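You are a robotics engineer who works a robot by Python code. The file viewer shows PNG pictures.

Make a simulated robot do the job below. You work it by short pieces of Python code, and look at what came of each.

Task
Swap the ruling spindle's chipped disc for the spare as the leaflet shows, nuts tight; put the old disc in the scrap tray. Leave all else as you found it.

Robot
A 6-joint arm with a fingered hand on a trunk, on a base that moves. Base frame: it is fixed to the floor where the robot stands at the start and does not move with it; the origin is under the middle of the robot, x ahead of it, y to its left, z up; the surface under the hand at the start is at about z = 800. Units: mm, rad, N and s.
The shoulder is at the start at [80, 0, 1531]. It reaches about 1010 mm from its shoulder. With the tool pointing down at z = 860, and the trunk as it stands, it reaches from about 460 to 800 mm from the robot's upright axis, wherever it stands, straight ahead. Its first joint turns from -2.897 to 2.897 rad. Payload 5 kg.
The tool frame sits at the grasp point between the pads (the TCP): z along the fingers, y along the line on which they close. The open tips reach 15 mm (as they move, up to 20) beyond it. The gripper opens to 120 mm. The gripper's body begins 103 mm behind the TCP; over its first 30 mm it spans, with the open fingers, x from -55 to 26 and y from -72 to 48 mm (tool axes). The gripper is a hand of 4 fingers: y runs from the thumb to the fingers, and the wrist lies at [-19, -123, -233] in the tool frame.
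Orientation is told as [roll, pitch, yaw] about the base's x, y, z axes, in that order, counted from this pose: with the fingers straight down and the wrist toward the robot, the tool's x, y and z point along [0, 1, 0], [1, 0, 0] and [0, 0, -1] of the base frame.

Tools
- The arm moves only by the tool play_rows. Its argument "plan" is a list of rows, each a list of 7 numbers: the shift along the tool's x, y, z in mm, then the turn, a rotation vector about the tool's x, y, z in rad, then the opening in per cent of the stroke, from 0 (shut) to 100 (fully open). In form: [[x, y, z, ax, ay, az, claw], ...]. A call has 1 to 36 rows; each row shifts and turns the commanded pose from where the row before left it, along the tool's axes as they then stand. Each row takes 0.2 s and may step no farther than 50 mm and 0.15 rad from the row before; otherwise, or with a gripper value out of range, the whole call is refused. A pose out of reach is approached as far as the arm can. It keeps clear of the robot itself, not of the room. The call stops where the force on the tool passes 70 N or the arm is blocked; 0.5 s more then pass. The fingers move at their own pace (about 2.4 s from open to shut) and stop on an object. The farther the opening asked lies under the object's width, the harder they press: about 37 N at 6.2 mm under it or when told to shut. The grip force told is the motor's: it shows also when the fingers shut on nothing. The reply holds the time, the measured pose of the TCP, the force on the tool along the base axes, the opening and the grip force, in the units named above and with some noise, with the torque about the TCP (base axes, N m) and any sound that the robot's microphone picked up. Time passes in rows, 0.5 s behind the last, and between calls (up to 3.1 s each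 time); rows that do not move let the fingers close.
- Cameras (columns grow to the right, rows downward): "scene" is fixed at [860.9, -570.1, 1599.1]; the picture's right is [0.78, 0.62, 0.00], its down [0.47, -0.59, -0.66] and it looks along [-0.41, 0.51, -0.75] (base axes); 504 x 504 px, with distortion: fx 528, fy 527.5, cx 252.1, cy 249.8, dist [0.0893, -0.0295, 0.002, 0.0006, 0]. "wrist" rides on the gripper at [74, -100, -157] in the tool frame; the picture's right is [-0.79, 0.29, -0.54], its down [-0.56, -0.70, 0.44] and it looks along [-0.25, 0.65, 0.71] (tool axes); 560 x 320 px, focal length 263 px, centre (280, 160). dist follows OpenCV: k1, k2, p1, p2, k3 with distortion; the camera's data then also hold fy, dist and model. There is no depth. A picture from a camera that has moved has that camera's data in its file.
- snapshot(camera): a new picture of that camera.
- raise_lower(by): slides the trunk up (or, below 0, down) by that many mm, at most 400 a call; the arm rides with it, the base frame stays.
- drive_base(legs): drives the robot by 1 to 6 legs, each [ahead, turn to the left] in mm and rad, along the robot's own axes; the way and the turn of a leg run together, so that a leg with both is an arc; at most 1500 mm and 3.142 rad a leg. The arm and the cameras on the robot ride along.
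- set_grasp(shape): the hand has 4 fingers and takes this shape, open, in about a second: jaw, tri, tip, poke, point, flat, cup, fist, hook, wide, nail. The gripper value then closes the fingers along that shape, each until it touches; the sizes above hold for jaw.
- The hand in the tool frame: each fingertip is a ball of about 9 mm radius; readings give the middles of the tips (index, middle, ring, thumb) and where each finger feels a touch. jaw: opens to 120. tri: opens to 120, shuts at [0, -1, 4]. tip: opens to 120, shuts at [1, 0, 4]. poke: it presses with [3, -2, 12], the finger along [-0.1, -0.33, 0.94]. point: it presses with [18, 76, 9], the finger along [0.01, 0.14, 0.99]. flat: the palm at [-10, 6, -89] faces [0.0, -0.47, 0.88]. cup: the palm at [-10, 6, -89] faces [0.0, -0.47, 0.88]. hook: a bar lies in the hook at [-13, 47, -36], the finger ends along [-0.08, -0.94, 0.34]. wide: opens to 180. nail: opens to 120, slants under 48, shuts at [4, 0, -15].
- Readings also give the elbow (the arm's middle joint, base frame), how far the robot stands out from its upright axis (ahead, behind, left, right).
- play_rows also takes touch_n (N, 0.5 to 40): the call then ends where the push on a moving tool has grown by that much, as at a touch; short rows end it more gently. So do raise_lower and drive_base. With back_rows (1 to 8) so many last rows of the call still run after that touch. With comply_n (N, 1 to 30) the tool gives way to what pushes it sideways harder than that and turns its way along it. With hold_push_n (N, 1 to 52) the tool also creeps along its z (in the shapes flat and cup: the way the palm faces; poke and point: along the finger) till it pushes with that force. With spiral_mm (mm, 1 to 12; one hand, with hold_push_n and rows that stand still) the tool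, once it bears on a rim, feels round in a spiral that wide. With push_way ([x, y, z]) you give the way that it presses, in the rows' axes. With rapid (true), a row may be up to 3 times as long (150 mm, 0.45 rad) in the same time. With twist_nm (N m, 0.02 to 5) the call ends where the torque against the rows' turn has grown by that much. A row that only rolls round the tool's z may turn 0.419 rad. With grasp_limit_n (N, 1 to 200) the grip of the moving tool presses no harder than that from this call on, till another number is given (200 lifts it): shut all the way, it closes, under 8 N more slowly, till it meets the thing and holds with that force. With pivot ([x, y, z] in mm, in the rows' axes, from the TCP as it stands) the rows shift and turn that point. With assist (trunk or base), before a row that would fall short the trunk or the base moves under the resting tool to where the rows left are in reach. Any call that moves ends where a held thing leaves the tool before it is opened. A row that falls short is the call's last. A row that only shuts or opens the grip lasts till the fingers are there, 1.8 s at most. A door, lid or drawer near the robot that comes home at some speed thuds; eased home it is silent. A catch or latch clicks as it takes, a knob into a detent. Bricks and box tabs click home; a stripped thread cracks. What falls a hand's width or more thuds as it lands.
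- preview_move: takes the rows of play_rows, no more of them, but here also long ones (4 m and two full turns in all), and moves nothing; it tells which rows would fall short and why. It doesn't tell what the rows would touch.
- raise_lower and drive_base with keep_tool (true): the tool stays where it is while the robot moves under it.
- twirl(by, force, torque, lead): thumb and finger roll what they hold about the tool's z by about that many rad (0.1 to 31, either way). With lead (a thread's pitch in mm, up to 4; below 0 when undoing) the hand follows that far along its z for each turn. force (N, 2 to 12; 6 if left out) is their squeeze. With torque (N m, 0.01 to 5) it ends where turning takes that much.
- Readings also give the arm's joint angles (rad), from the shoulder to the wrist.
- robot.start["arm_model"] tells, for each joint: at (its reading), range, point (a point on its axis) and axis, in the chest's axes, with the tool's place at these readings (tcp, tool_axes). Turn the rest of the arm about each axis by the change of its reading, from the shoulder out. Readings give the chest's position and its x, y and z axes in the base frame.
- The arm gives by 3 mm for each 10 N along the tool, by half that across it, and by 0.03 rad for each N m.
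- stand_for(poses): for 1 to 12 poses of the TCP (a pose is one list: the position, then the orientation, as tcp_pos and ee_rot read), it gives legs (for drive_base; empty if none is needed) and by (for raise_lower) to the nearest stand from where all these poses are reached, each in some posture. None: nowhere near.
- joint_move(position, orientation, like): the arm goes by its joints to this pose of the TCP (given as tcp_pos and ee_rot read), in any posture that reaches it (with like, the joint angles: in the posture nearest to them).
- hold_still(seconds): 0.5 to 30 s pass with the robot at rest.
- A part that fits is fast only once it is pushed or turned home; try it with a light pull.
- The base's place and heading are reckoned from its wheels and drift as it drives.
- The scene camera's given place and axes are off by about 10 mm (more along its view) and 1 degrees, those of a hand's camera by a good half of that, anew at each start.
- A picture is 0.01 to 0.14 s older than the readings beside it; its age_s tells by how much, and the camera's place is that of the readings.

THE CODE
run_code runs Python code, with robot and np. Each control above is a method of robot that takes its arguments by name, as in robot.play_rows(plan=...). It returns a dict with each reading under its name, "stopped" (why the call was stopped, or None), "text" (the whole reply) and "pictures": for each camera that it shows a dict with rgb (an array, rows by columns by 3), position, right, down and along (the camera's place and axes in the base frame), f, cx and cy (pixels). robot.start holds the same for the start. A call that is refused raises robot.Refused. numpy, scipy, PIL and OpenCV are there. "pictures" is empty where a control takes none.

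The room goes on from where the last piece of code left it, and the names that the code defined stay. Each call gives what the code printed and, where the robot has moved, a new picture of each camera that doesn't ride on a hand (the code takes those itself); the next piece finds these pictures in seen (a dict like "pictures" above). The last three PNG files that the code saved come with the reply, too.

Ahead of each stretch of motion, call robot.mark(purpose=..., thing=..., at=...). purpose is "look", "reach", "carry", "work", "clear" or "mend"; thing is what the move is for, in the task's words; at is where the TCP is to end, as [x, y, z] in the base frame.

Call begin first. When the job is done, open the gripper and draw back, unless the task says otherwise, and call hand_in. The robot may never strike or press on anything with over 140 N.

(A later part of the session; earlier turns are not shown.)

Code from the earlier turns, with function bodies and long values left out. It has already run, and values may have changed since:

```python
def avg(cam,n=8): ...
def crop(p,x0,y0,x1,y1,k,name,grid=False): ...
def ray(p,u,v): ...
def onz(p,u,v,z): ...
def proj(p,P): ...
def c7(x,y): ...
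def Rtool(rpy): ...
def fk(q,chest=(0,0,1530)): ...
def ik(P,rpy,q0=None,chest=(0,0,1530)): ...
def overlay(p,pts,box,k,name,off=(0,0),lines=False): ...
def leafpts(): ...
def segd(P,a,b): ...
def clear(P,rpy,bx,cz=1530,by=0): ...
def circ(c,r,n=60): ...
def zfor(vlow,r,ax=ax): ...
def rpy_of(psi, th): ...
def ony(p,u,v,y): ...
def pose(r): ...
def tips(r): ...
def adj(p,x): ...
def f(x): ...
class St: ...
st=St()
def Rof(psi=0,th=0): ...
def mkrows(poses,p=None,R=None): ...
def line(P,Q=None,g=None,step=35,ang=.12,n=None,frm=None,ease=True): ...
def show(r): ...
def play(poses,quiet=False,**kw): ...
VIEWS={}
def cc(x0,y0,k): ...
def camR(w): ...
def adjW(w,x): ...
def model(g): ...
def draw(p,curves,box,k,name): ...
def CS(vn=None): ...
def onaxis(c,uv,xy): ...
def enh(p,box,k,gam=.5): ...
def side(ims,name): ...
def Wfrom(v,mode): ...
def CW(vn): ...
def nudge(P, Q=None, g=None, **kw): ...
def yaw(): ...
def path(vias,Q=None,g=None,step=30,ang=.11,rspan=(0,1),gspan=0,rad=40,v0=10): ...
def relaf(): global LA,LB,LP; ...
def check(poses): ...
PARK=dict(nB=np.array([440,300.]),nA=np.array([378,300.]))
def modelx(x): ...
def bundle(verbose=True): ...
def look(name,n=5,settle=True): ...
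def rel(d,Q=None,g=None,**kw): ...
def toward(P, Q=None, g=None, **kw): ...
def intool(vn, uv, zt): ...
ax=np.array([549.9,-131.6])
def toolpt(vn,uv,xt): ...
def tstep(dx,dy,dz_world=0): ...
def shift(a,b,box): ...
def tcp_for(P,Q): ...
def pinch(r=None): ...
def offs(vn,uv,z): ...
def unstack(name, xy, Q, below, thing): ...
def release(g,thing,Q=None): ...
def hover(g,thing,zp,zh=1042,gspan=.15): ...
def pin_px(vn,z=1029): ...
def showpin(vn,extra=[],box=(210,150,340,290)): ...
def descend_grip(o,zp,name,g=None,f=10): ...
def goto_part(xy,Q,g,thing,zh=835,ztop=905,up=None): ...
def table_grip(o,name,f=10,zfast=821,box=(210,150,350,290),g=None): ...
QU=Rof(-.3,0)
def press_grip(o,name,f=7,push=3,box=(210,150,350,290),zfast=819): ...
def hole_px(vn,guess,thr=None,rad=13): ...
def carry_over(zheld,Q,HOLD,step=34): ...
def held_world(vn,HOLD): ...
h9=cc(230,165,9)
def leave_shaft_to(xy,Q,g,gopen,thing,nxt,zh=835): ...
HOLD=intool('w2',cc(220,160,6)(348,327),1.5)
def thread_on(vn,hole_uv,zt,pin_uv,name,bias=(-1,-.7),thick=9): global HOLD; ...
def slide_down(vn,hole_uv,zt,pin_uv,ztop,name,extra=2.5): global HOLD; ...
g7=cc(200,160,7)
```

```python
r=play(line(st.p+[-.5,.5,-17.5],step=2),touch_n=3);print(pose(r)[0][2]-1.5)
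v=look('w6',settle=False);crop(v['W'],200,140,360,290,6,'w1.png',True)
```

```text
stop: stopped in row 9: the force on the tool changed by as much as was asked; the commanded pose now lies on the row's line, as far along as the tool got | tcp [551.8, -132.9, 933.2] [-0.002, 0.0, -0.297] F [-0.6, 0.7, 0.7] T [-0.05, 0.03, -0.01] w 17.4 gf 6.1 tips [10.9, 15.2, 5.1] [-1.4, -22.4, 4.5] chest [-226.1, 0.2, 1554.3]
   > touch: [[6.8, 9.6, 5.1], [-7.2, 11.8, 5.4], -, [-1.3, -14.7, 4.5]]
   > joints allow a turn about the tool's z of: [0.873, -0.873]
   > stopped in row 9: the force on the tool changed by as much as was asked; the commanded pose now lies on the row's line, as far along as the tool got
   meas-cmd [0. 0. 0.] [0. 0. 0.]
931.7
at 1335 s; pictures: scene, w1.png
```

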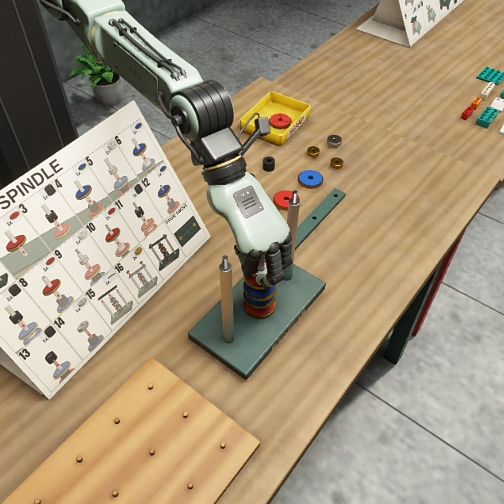

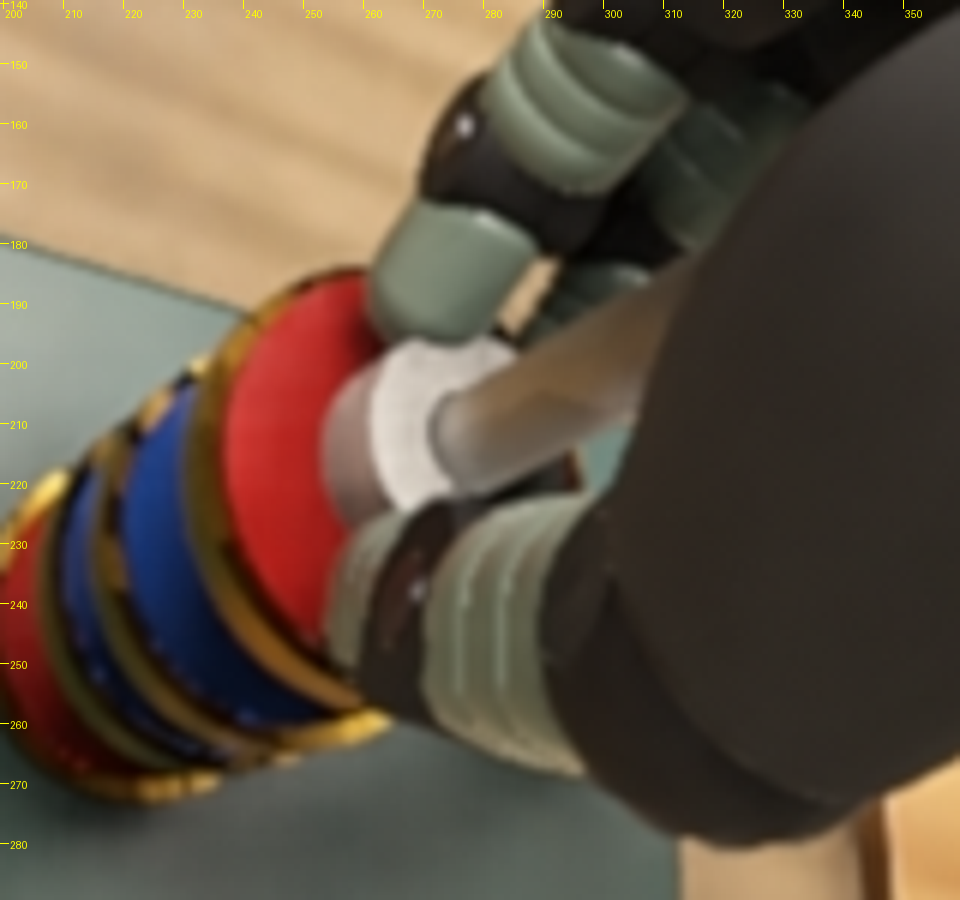

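```python
st.R=QU
PARK['r5']=np.array([419.5,133.5])
leave_shaft_to(PARK['r5'],QU,57,32,'white spacer','sound red disc',833)
v=look('r1');c=np.r_[PARK['r5'],810.5];draw(CW('r1'),[circ(c,28.5),circ(c,6,20)],(200,150,340,300),6,'w1.png')
hp,ar=hole_px('r1',proj(CW('r1'),c));print(hp,ar,(np.array(hp)-[199.5,149.5])*6)
draw(CS('r1'),[circ((*ax,931.5),14,30),circ((*ax,920),28.5,30)],(235,235,290,325),11,'s1.png')
```

```text
14 rows; leaflet clearance 157 ik 0.0 every row is in reach
stop: None | tcp [418.5, 131.7, 838.0] [-0.002, 0.0, -0.297] F [0.8, 0.0, -0.6] T [0.01, 0.0, 0.02] w 66.2 gf 0.1 tips [10.8, 43.0, 5.2] [0.2, -44.1, 4.1] chest [-225.7, 0.2, 1554.3]
   > joints allow a turn about the tool's z of: [1.047, -1.745]
   meas-cmd [-0.85 -1.32  1.  ] [-1.91  0.59  3.  ]
(259.0110880763915, 218.0307513506722) 165.8125 [357.07 411.18]
at 1342 s; pictures: scene, w1.png, s1.png
```

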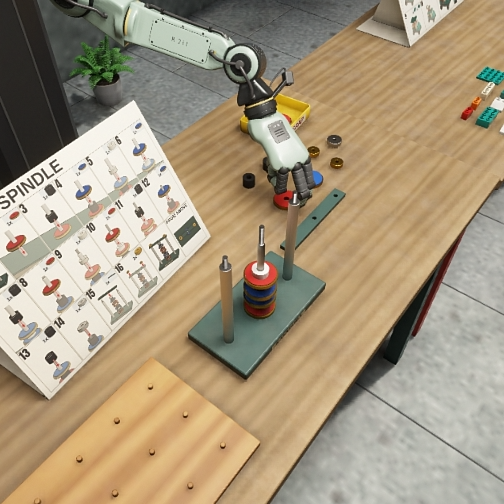

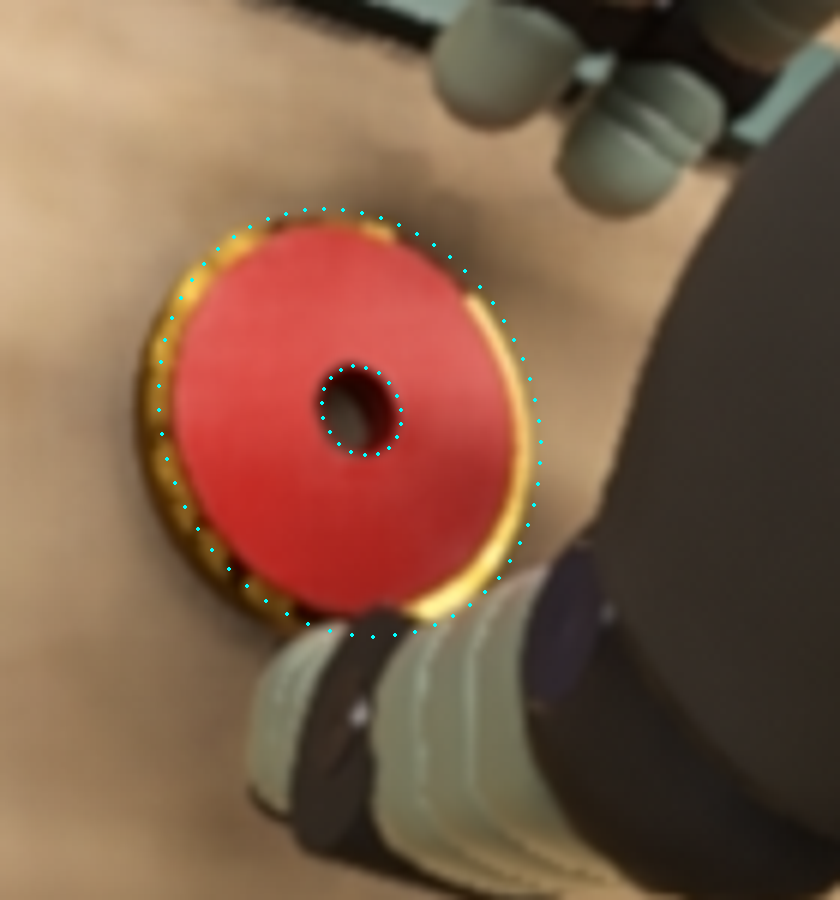

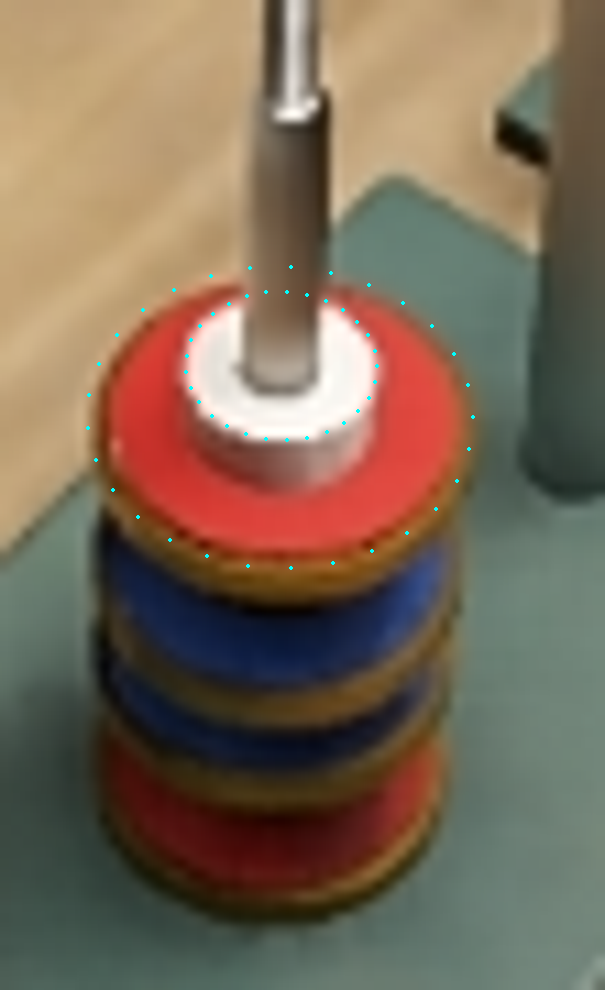

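```python
o=offs('r1',hp,810)+st.R@np.array([.5,1,0]);print(o)
press_grip(o,'r2')
robot.mark(purpose='carry',thing='sound red disc',at=[553,-133,946])
r=play(rel([0,0,13],None,0,step=4))
v=look('r3',settle=False);crop(v['W'],210,150,350,290,6,'w2.png',True)
hp,ar=hole_px('r3',(275.3,214.7));print(hp,ar,intool('r3',hp,4.7))
```

```text
[  2.15   1.95 -24.2 ]
stop: stopped in row 7: the force on the tool changed by as much as was asked; the commanded pose now lies on the row's line, as far along as the tool got | tcp [420.1, 133.4, 815.6] [-0.002, -0.001, -0.297] F [-0.1, 0.5, 0.8] T [-0.02, -0.02, 0.0] w 66.2 gf 0.2 tips [10.8, 43.0, 5.2] [0.2, -44.1, 4.1] chest [-225.9, 0.1, 1554.2]
   > touch: [-, [-16.9, 41.8, 16.7], -, -]
   > joints allow a turn about the tool's z of: [0.873, -1.571]
   > stopped in row 7: the force on the tool changed by as much as was asked; the commanded pose now lies on the row's line, as far along as the tool got
   meas-cmd [0. 0. 0.] [0. 0. 0.]
stop: None | tcp [420.2, 133.6, 815.3] [0.0, -0.001, -0.297] F [-0.1, -0.2, 5.0] T [0.04, -0.1, 0.0] w 46.7 gf 6.9 tips [11.4, 30.4, 5.6] [0.3, -38.3, 4.2] chest [-226.3, 0.1, 1554.3]
   > mean force: [0.05, 0.0, 2.98]
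   > touch: [[11.8, 26.7, 10.1], [-10.6, 24.0, 5.1], -, [-1.0, -31.7, 5.8]]
   > joints allow a turn about the tool's z of: [0.873, -1.571]
   meas-cmd [0. 0. 0.] [0. 0. 0.]
pinch [420.35 134.08 811.3 ] [[11.4, 30.4, 5.6], [-11.0, 30.8, 5.4], [-32.4, -8.2, -71.5], [0.3, -38.3, 4.2]]
stop: None | tcp [420.7, 134.3, 827.0] [-0.002, -0.001, -0.297] F [-0.7, 0.3, -0.3] T [-0.01, -0.01, 0.02] w 46.8 gf 6.9 tips [11.8, 29.5, 4.9] [0.3, -38.3, 4.2] chest [-226.1, 0.2, 1554.3]
   > touch: [[9.0, 24.4, 4.9], [-9.5, 24.5, 4.9], -, [-1.4, -30.2, 5.9]]
   > joints allow a turn about the tool's z of: [0.873, -1.571]
   meas-cmd [-0.8  -0.67 -1.3 ] [-2.21 -0.37  3.  ]
(276.3794336664707, 215.76582402508328) 212.625 [-0.76 -3.42  4.7 ]
at 1348 s; pictures: scene, w1.png, w2.png
```

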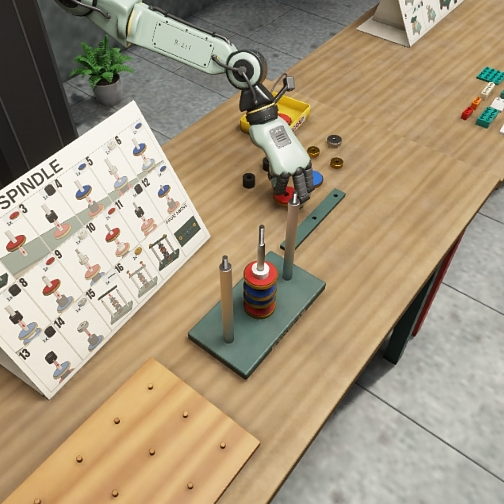

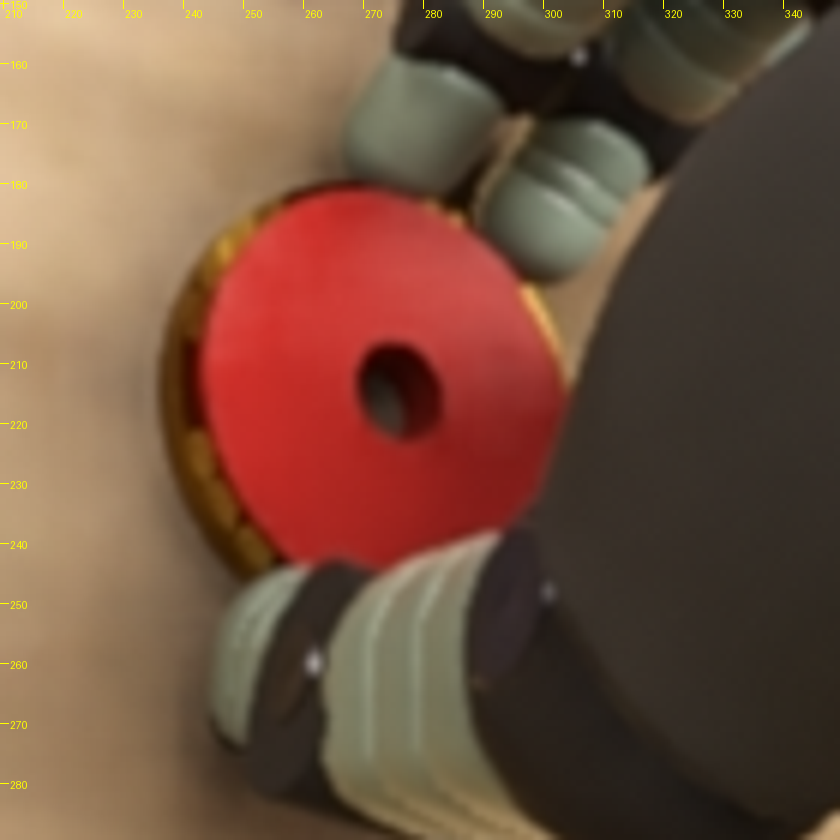

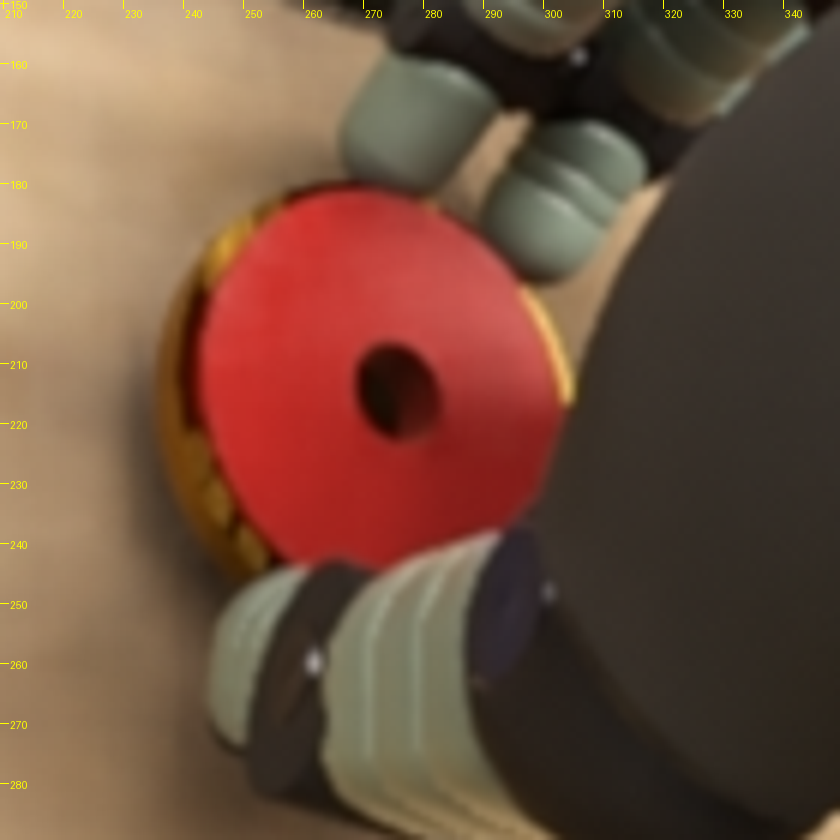

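```python
import inspect
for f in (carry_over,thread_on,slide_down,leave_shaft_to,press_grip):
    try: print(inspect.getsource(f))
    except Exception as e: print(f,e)
HOLD=np.array([-.3,-3.3,4.7])
carry_over(1096,QU,HOLD)
look('r5a')
crop(VIEWS['r5a']['W'],130,120,350,300,6,'a.png',True) if False else None
print(type(VIEWS['r5a']['W']))
```

```text
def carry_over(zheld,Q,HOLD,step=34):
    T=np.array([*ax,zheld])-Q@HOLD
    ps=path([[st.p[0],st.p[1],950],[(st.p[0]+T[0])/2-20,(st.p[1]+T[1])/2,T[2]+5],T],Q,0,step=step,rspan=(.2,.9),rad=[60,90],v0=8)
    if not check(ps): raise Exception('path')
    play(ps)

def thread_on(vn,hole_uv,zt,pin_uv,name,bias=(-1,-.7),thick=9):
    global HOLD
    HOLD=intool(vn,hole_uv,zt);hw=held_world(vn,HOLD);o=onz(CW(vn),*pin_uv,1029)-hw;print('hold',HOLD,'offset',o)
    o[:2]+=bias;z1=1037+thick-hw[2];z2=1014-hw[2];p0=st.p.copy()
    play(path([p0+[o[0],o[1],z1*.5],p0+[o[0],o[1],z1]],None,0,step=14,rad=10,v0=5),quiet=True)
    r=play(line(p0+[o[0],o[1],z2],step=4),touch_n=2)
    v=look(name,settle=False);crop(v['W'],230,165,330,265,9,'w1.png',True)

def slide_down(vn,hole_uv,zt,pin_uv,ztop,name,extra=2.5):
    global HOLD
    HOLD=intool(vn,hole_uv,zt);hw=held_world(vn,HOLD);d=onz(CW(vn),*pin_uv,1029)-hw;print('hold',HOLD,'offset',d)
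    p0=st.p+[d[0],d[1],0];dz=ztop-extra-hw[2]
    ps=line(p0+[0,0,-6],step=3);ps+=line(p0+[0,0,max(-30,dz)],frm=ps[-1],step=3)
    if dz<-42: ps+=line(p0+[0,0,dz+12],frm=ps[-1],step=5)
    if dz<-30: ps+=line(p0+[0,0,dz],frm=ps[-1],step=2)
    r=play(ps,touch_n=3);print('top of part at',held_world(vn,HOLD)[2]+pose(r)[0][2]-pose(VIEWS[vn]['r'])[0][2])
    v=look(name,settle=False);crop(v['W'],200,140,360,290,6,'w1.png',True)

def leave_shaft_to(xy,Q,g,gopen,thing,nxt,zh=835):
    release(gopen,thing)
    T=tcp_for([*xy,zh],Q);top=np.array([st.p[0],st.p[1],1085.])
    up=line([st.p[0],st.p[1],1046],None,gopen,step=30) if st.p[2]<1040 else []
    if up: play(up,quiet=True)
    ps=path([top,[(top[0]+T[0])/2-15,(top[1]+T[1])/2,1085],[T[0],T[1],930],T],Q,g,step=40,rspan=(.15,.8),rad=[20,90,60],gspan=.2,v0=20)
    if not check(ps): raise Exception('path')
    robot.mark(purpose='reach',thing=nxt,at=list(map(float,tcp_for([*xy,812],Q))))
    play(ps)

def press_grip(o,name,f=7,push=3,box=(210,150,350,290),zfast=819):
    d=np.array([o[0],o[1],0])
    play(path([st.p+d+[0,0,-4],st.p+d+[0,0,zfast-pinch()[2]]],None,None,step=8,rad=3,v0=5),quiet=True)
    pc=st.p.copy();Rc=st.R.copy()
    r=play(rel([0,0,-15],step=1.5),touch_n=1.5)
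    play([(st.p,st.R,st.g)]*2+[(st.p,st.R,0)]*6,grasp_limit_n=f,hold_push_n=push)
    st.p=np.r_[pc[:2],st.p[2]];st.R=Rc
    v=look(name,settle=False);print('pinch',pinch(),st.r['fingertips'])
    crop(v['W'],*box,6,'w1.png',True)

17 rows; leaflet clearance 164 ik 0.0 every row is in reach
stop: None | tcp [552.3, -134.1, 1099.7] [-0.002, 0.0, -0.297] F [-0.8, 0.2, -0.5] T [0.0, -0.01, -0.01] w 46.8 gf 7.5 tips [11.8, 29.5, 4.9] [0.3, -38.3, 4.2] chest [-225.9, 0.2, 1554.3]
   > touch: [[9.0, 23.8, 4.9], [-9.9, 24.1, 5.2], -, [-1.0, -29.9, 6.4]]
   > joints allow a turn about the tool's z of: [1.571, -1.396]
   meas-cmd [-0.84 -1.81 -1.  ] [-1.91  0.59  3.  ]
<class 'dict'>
at 1353 s; pictures: scene
```

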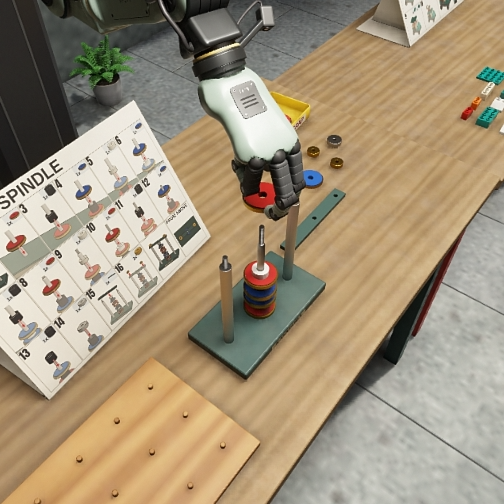

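```python
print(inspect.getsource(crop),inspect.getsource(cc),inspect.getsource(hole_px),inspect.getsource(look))
crop(VIEWS['r5a']['W'],130,120,350,300,6,'w1.png',True)
```

```text
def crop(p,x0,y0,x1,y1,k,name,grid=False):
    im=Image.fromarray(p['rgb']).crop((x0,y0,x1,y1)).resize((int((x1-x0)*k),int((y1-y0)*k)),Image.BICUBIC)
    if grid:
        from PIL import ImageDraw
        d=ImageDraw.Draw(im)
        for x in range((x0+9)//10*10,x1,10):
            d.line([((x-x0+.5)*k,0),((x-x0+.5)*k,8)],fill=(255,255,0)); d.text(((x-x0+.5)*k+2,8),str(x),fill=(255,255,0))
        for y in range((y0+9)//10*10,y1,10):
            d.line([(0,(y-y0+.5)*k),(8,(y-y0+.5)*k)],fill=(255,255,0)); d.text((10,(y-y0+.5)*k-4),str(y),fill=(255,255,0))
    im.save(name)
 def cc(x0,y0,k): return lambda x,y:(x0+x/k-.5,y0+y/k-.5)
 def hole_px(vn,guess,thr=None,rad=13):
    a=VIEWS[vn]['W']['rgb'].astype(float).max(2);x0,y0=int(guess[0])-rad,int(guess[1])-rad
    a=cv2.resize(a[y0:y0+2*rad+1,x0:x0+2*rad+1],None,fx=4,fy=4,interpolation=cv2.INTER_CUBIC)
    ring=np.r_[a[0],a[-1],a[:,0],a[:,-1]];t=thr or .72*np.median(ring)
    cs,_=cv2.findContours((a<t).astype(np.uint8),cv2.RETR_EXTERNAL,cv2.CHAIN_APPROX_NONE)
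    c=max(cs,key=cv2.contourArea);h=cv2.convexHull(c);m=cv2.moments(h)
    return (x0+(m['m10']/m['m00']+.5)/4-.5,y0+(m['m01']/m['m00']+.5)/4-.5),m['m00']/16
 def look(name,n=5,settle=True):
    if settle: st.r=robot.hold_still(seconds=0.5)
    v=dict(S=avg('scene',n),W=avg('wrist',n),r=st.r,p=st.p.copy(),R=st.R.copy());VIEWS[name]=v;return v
at 1353 s; pictures: w1.png
```

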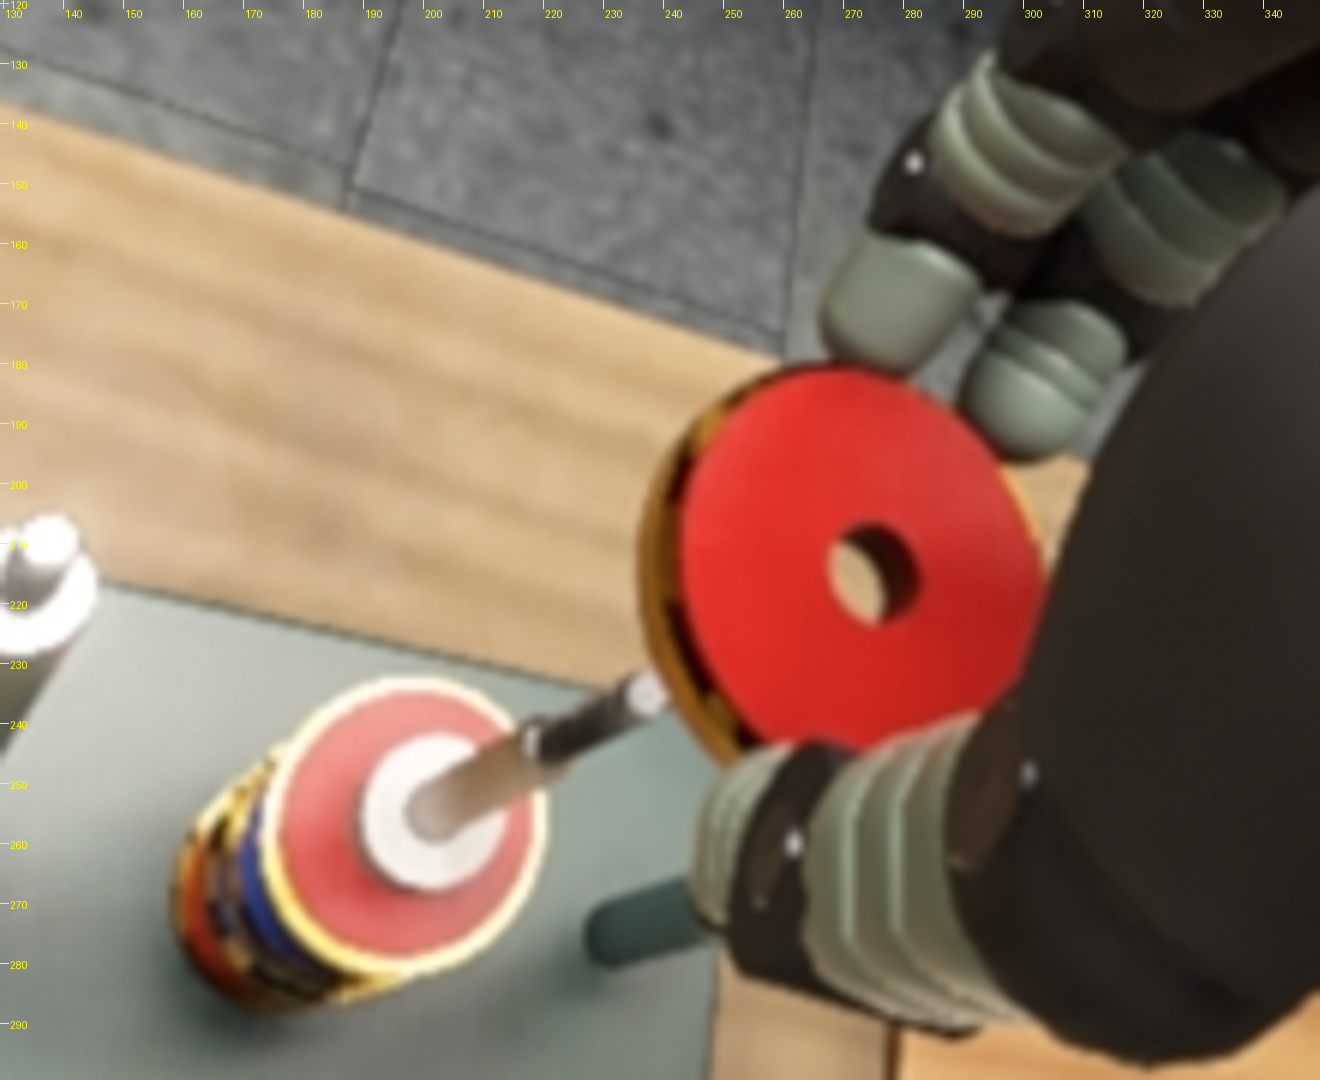

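```python
c6=cc(130,120,6)
print(intool('r5a',c6(874,574),4.7), onz(CW('r5a'),*c6(647,692),1029), held_world('r5a',intool('r5a',c6(874,574),4.7)))
thread_on('r5a',c6(874,574),4.7,c6(647,692),'r5b',bias=(-.4,-.3))
```

```text
[ 0.29 -3.54  4.7 ] [ 550.44 -133.25 1029.  ] [ 549.3 -133.2 1094.6]
hold [ 0.29 -3.54  4.7 ] offset [  1.14  -0.06 -65.6 ]
stop: None | tcp [553.5, -133.1, 1017.5] [-0.002, 0.0, -0.297] F [0.1, -0.3, -0.5] T [0.0, -0.04, 0.0] w 46.8 gf 7.3 tips [11.8, 29.5, 4.9] [0.3, -38.3, 4.2] chest [-225.7, 0.0, 1554.3]
   > touch: [[8.5, 24.2, 4.8], [-9.6, 23.9, 4.6], -, [-1.4, -30.2, 5.4]]
   > joints allow a turn about the tool's z of: [1.222, -1.222]
   meas-cmd [-0.38 -0.46 -2.6 ] [-1.91  0.59  3.  ]
at 1356 s; pictures: scene, w1.png
```

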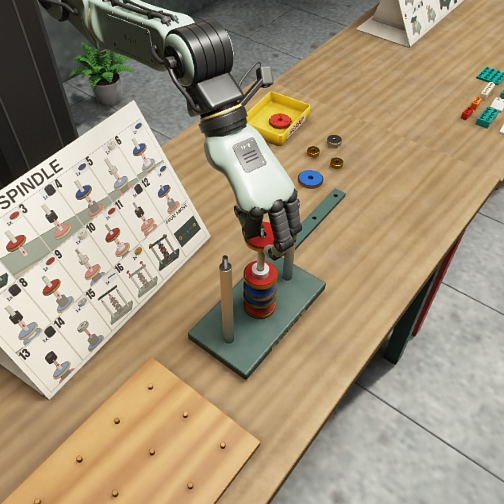

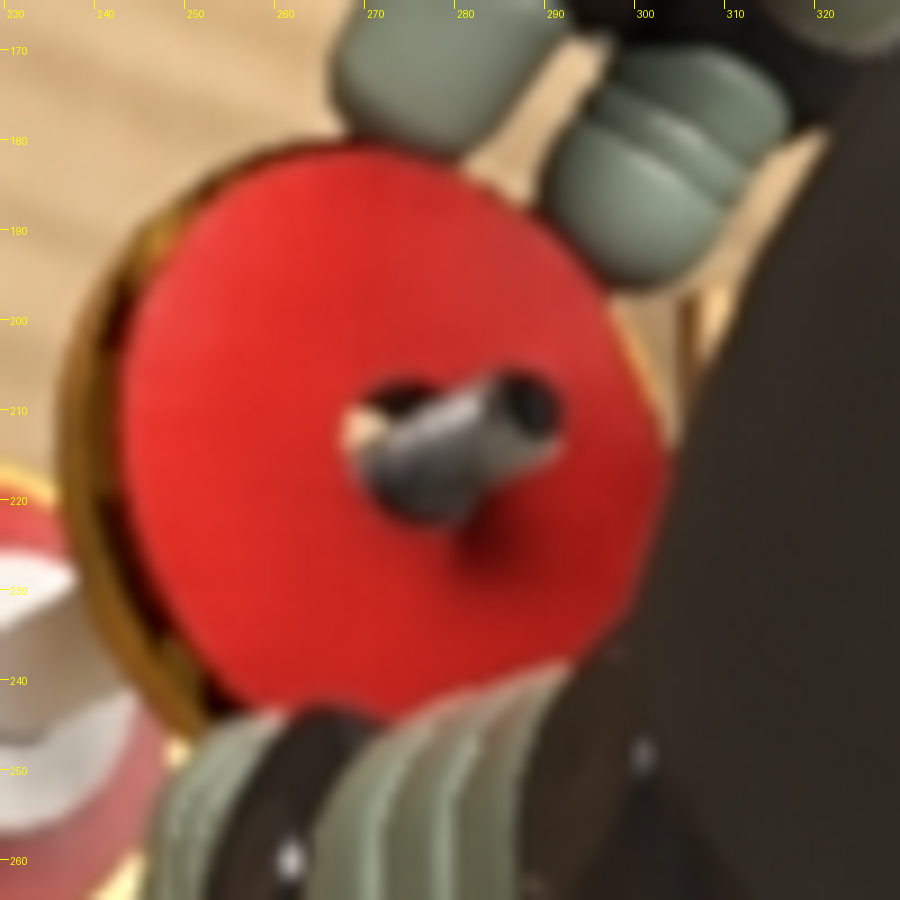

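```python
print(onz(CW('r5b'),*h9(522,408),1029)-held_world('r5b',intool('r5b',h9(411,453),4.7)))
slide_down('r5b',h9(411,453),4.7,h9(522,408),941,'r5c')
```

```text
[-1.39  0.08 16.2 ]
hold [ 0.38 -3.31  4.7 ] offset [-1.39  0.08 16.2 ]
stop: stopped in row 24: the force on the tool changed by as much as was asked; the commanded pose now lies on the row's line, as far along as the tool got | tcp [552.1, -132.8, 946.0] [-0.002, 0.0, -0.297] F [0.2, 0.0, 1.1] T [0.02, 0.02, 0.01] w 46.6 gf 7.1 tips [11.8, 29.5, 4.9] [0.3, -38.3, 4.2] chest [-226.2, 0.1, 1554.2]
   > touch: [[8.8, 23.7, 4.4], [-9.7, 24.6, 4.7], -, [0.0, -29.5, 6.7]]
   > joints allow a turn about the tool's z of: [0.873, -0.873]
   > stopped in row 24: the force on the tool changed by as much as was asked; the commanded pose now lies on the row's line, as far along as the tool got
   meas-cmd [0. 0. 0.] [0. 0. 0.]
top of part at 941.2992518602255
at 1362 s; pictures: scene, w1.png
```

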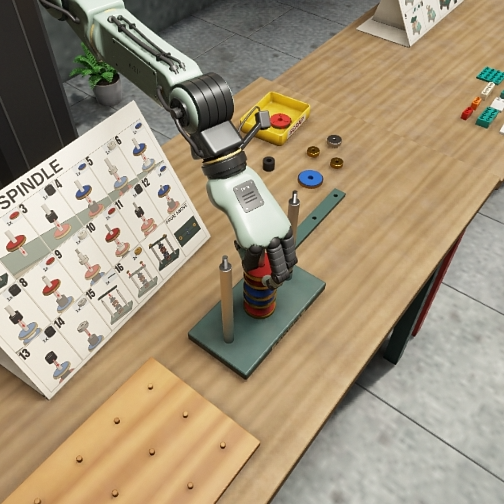

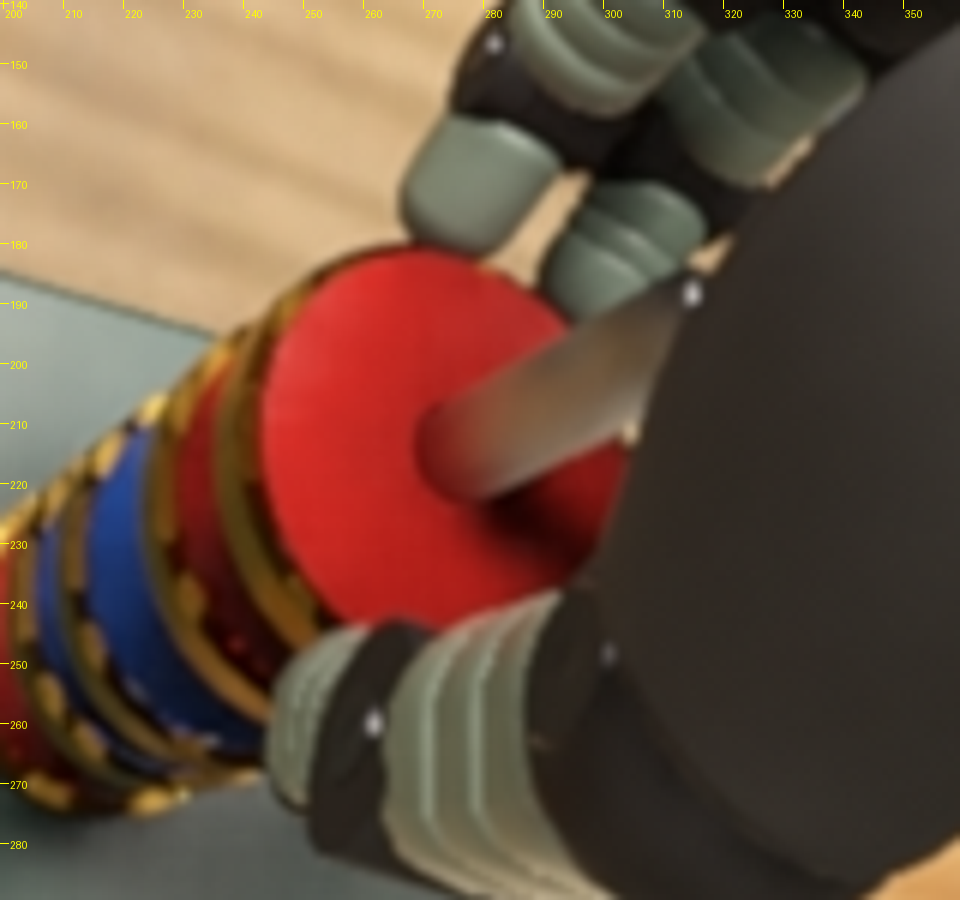

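```python
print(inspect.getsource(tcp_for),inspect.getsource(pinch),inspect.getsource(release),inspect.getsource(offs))
leave_shaft_to([322,127],QU,37,54,'sound red disc','black spacer',zh=848)
v=look('k2a');crop(v['W'],190,140,350,300,6,'w1.png',True);print(pinch())
```

```text
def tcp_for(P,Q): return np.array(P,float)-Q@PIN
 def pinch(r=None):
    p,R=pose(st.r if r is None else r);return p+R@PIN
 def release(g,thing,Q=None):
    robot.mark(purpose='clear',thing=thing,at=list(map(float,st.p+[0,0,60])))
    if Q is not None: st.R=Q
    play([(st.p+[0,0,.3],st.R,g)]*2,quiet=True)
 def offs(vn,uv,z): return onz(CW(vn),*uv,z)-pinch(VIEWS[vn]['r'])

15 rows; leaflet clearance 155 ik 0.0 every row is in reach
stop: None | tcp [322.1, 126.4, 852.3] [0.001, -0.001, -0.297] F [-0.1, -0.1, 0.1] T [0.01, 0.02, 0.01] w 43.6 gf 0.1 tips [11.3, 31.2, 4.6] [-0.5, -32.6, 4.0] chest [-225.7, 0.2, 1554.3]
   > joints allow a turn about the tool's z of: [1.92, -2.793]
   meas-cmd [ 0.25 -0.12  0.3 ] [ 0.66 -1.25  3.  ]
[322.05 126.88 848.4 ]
at 1368 s; pictures: scene, w1.png
```

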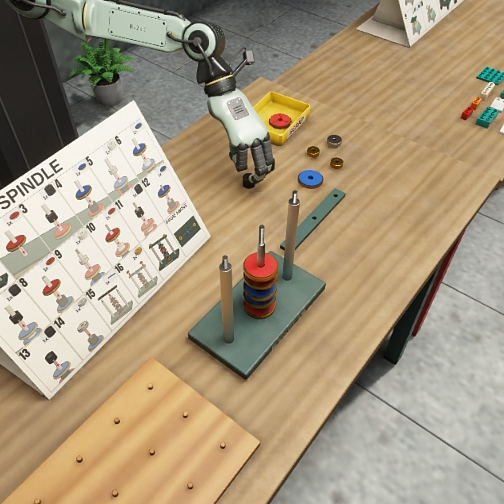

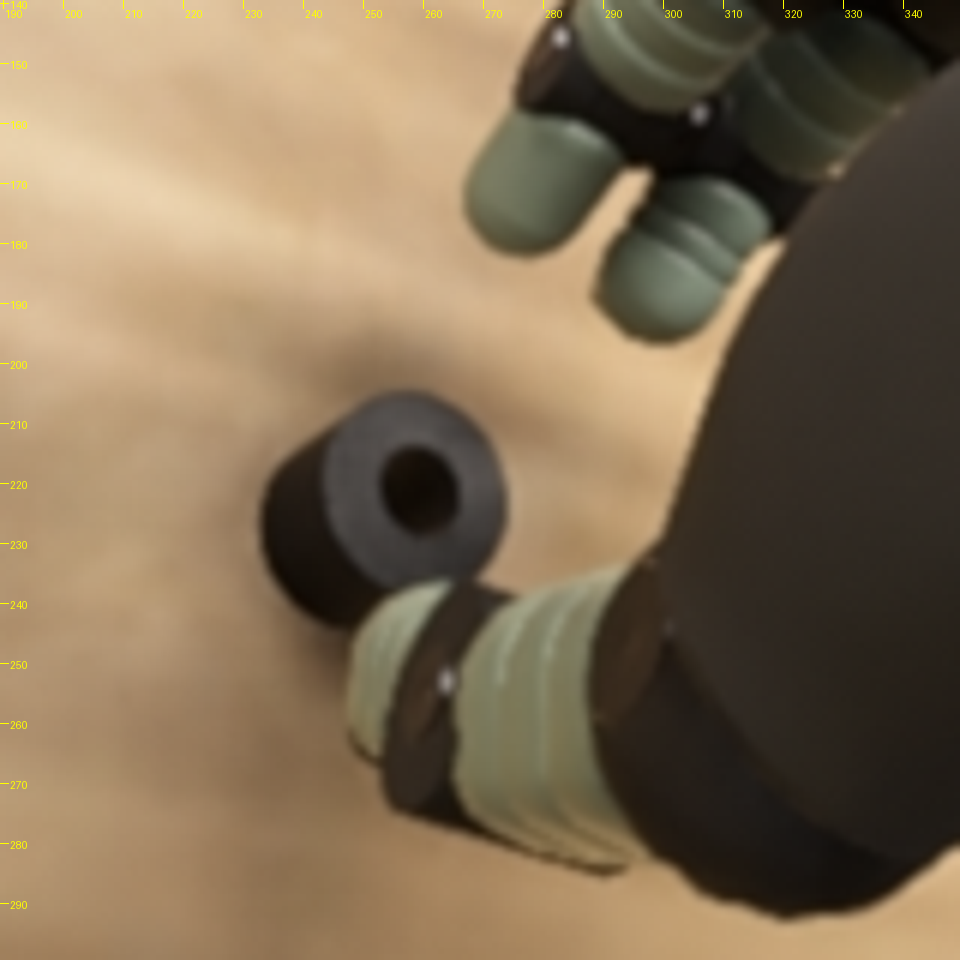

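```python
o=offs('k2a',cc(190,140,6)(420,491),826)+st.R@[.5,1,0];print(o)
def grip_spacer(o,name,zp=818,f=7):
    d=np.array([o[0],o[1],0])
    play(path([st.p+d+[0,0,-8],st.p+d+[0,0,zp-pinch()[2]]],None,None,step=8,rad=3,v0=5),quiet=True)
    play([(st.p,st.R,0)]*2,grasp_limit_n=f)
    v=look(name,settle=False);print('pinch',pinch(),st.r['fingertips']);crop(v['W'],210,150,350,290,6,'w1.png',True)
grip_spacer(o,'k2b')
```

```text
[ -1.1    2.21 -22.4 ]
stop: None | tcp [321.2, 128.4, 821.8] [0.001, -0.001, -0.297] F [0.0, 0.0, -0.5] T [0.01, 0.04, -0.01] w 20.8 gf 5.6 tips [10.9, 17.7, 4.6] [-0.1, -20.0, 3.4] chest [-225.9, 0.1, 1554.3]
   > mean force: [-0.02, -0.21, 0.06]
   > touch: [[8.5, 12.2, 5.2], [-6.2, 14.6, 4.4], -, [-1.8, -11.8, 3.2]]
   > joints allow a turn about the tool's z of: [1.745, -2.443]
   meas-cmd [ 0.45 -0.33  0.2 ] [ 0.66 -1.25  3.  ]
pinch [321.35 128.88 817.8 ] [[10.9, 17.7, 4.6], [-11.0, 20.7, 5.4], [-33.0, -7.4, -70.3], [-0.1, -20.0, 3.4]]
at 1372 s; pictures: scene, w1.png
```

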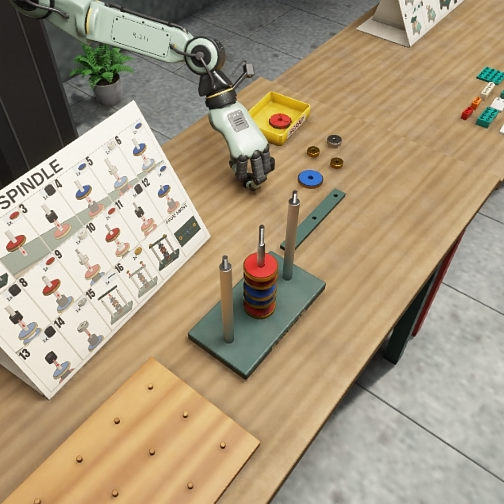

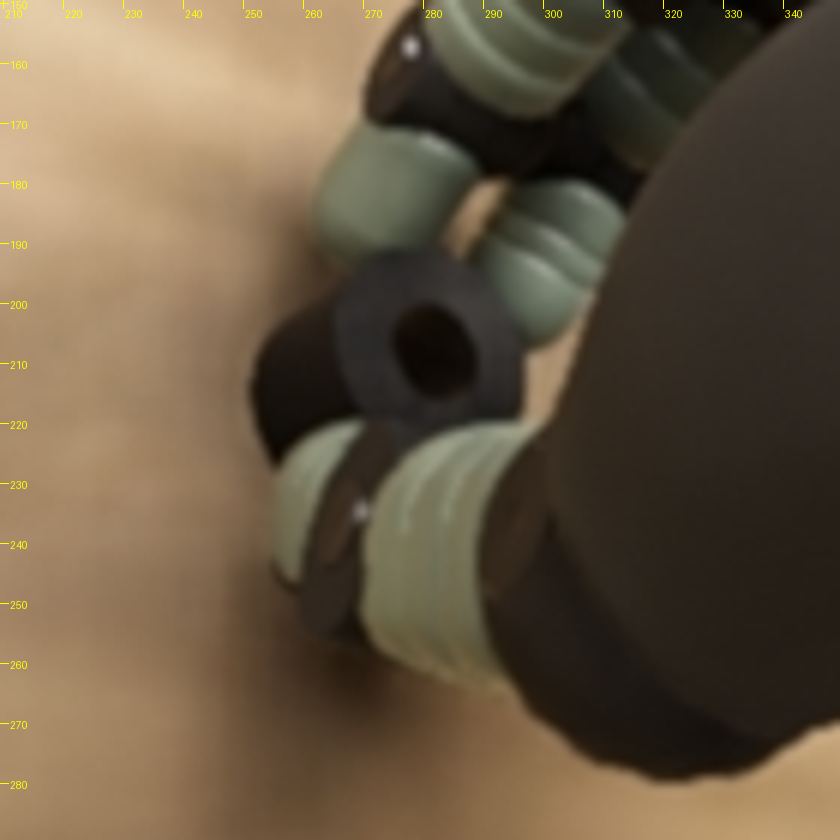

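```python
zt=-4.2
HOLD=intool('k2b',cc(210,150,6)(434,351),zt);print(HOLD)
robot.mark(purpose='carry',thing='black spacer',at=[*map(float,ax),960.])
carry_over(1094,QU,HOLD)
v=look('k2c');crop(v['W'],190,150,340,290,7,'w1.png',True)
```

```text
[ 1.17 -1.13 -4.2 ]
19 rows; leaflet clearance 157 ik 0.0 every row is in reach
stop: None | tcp [551.3, -135.0, 1090.1] [0.001, 0.004, -0.298] F [-0.3, -0.2, 0.2] T [0.03, -0.01, -0.02] w 19.9 gf 7.0 tips [10.9, 17.7, 4.6] [-0.1, -20.0, 3.4] chest [-225.6, -0.1, 1554.3]
   > touch: [[7.7, 12.2, 5.0], [-6.2, 14.3, 4.1], -, [-1.5, -12.4, 3.3]]
   > joints allow a turn about the tool's z of: [1.396, -1.396]
   meas-cmd [ 0.66 -1.95  0.3 ] [2.13 3.53 2.  ]
at 1376 s; pictures: scene, w1.png
```

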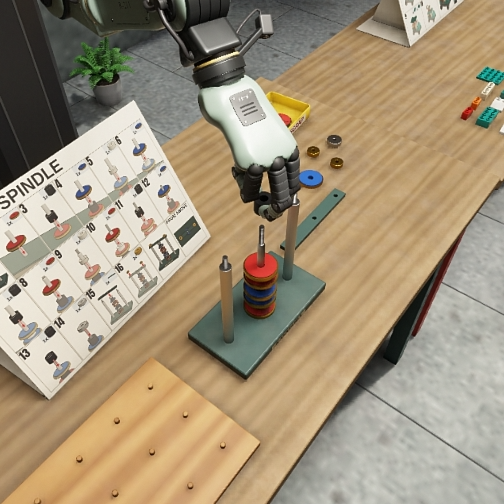

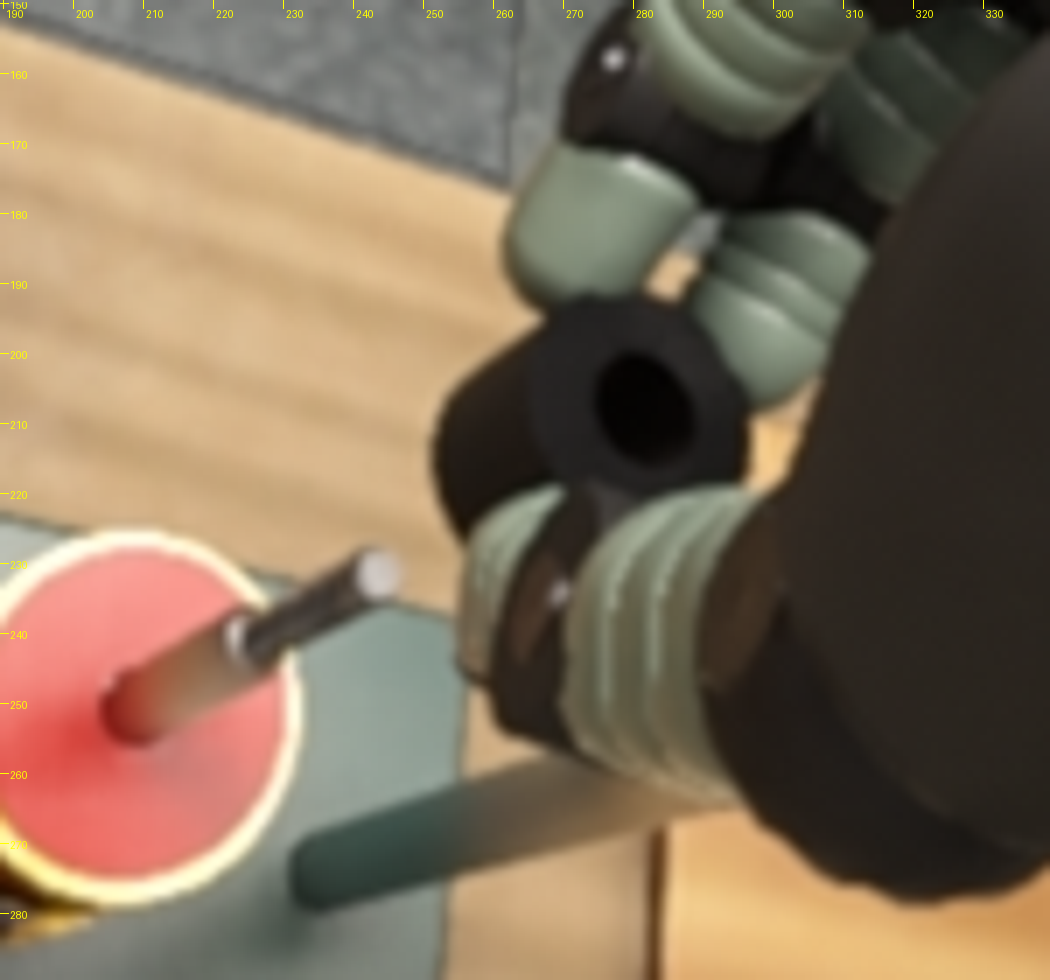

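```python
c7=cc(190,150,7)
H=intool('k2c',c7(645,410),zt);hw=held_world('k2c',H);print(H,hw,onz(CW('k2c'),*c7(379,574),1029))
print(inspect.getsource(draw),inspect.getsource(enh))
cam=CW('k2c')
draw(cam,[circ(hw,14,60),circ(hw,6,40),circ(hw-[0,0,24],14,60)],(230,170,320,250),11,'w1.png')
```

```text
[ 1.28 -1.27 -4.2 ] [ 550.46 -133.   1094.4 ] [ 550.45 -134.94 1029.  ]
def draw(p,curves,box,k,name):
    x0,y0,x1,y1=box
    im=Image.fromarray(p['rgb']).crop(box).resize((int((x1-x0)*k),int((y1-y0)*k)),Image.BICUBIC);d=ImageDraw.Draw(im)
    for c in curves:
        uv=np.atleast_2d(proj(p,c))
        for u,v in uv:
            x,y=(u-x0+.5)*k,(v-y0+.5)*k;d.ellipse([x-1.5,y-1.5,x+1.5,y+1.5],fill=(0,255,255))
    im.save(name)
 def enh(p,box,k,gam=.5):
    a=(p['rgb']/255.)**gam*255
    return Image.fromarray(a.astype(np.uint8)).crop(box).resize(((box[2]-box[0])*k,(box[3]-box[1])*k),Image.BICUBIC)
at 1376 s; pictures: w1.png
```

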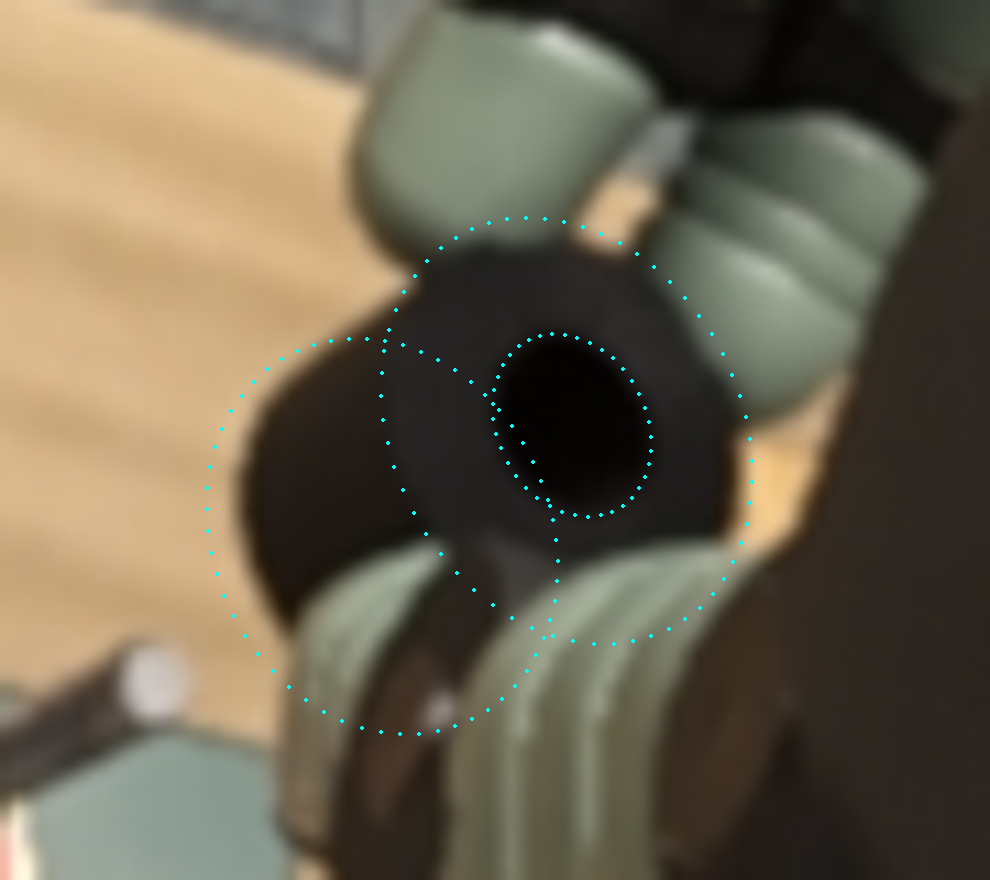

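```python
thread_on('k2c',c7(645,410),-3.7,c7(379,574),'k2d',bias=(-.7,.3),thick=24)
```

```text
hold [ 1.06 -0.94 -3.7 ] offset [ -0.26  -1.63 -64.9 ]
stop: None | tcp [549.9, -133.9, 1009.0] [0.001, -0.001, -0.299] F [-0.8, 0.5, 0.6] T [0.03, 0.05, -0.02] w 20.7 gf 7.4 tips [11.3, 17.5, 4.1] [-0.1, -20.0, 3.4] chest [-226.4, 0.3, 1554.3]
   > touch: [[8.1, 11.9, 3.6], [-6.1, 13.4, 4.4], -, [-0.6, -11.7, 4.2]]
   > joints allow a turn about the tool's z of: [1.222, -1.222]
   meas-cmd [ 0.22  0.48 -0.9 ] [ 0.66 -1.25  1.  ]
at 1380 s; pictures: scene, w1.png
```

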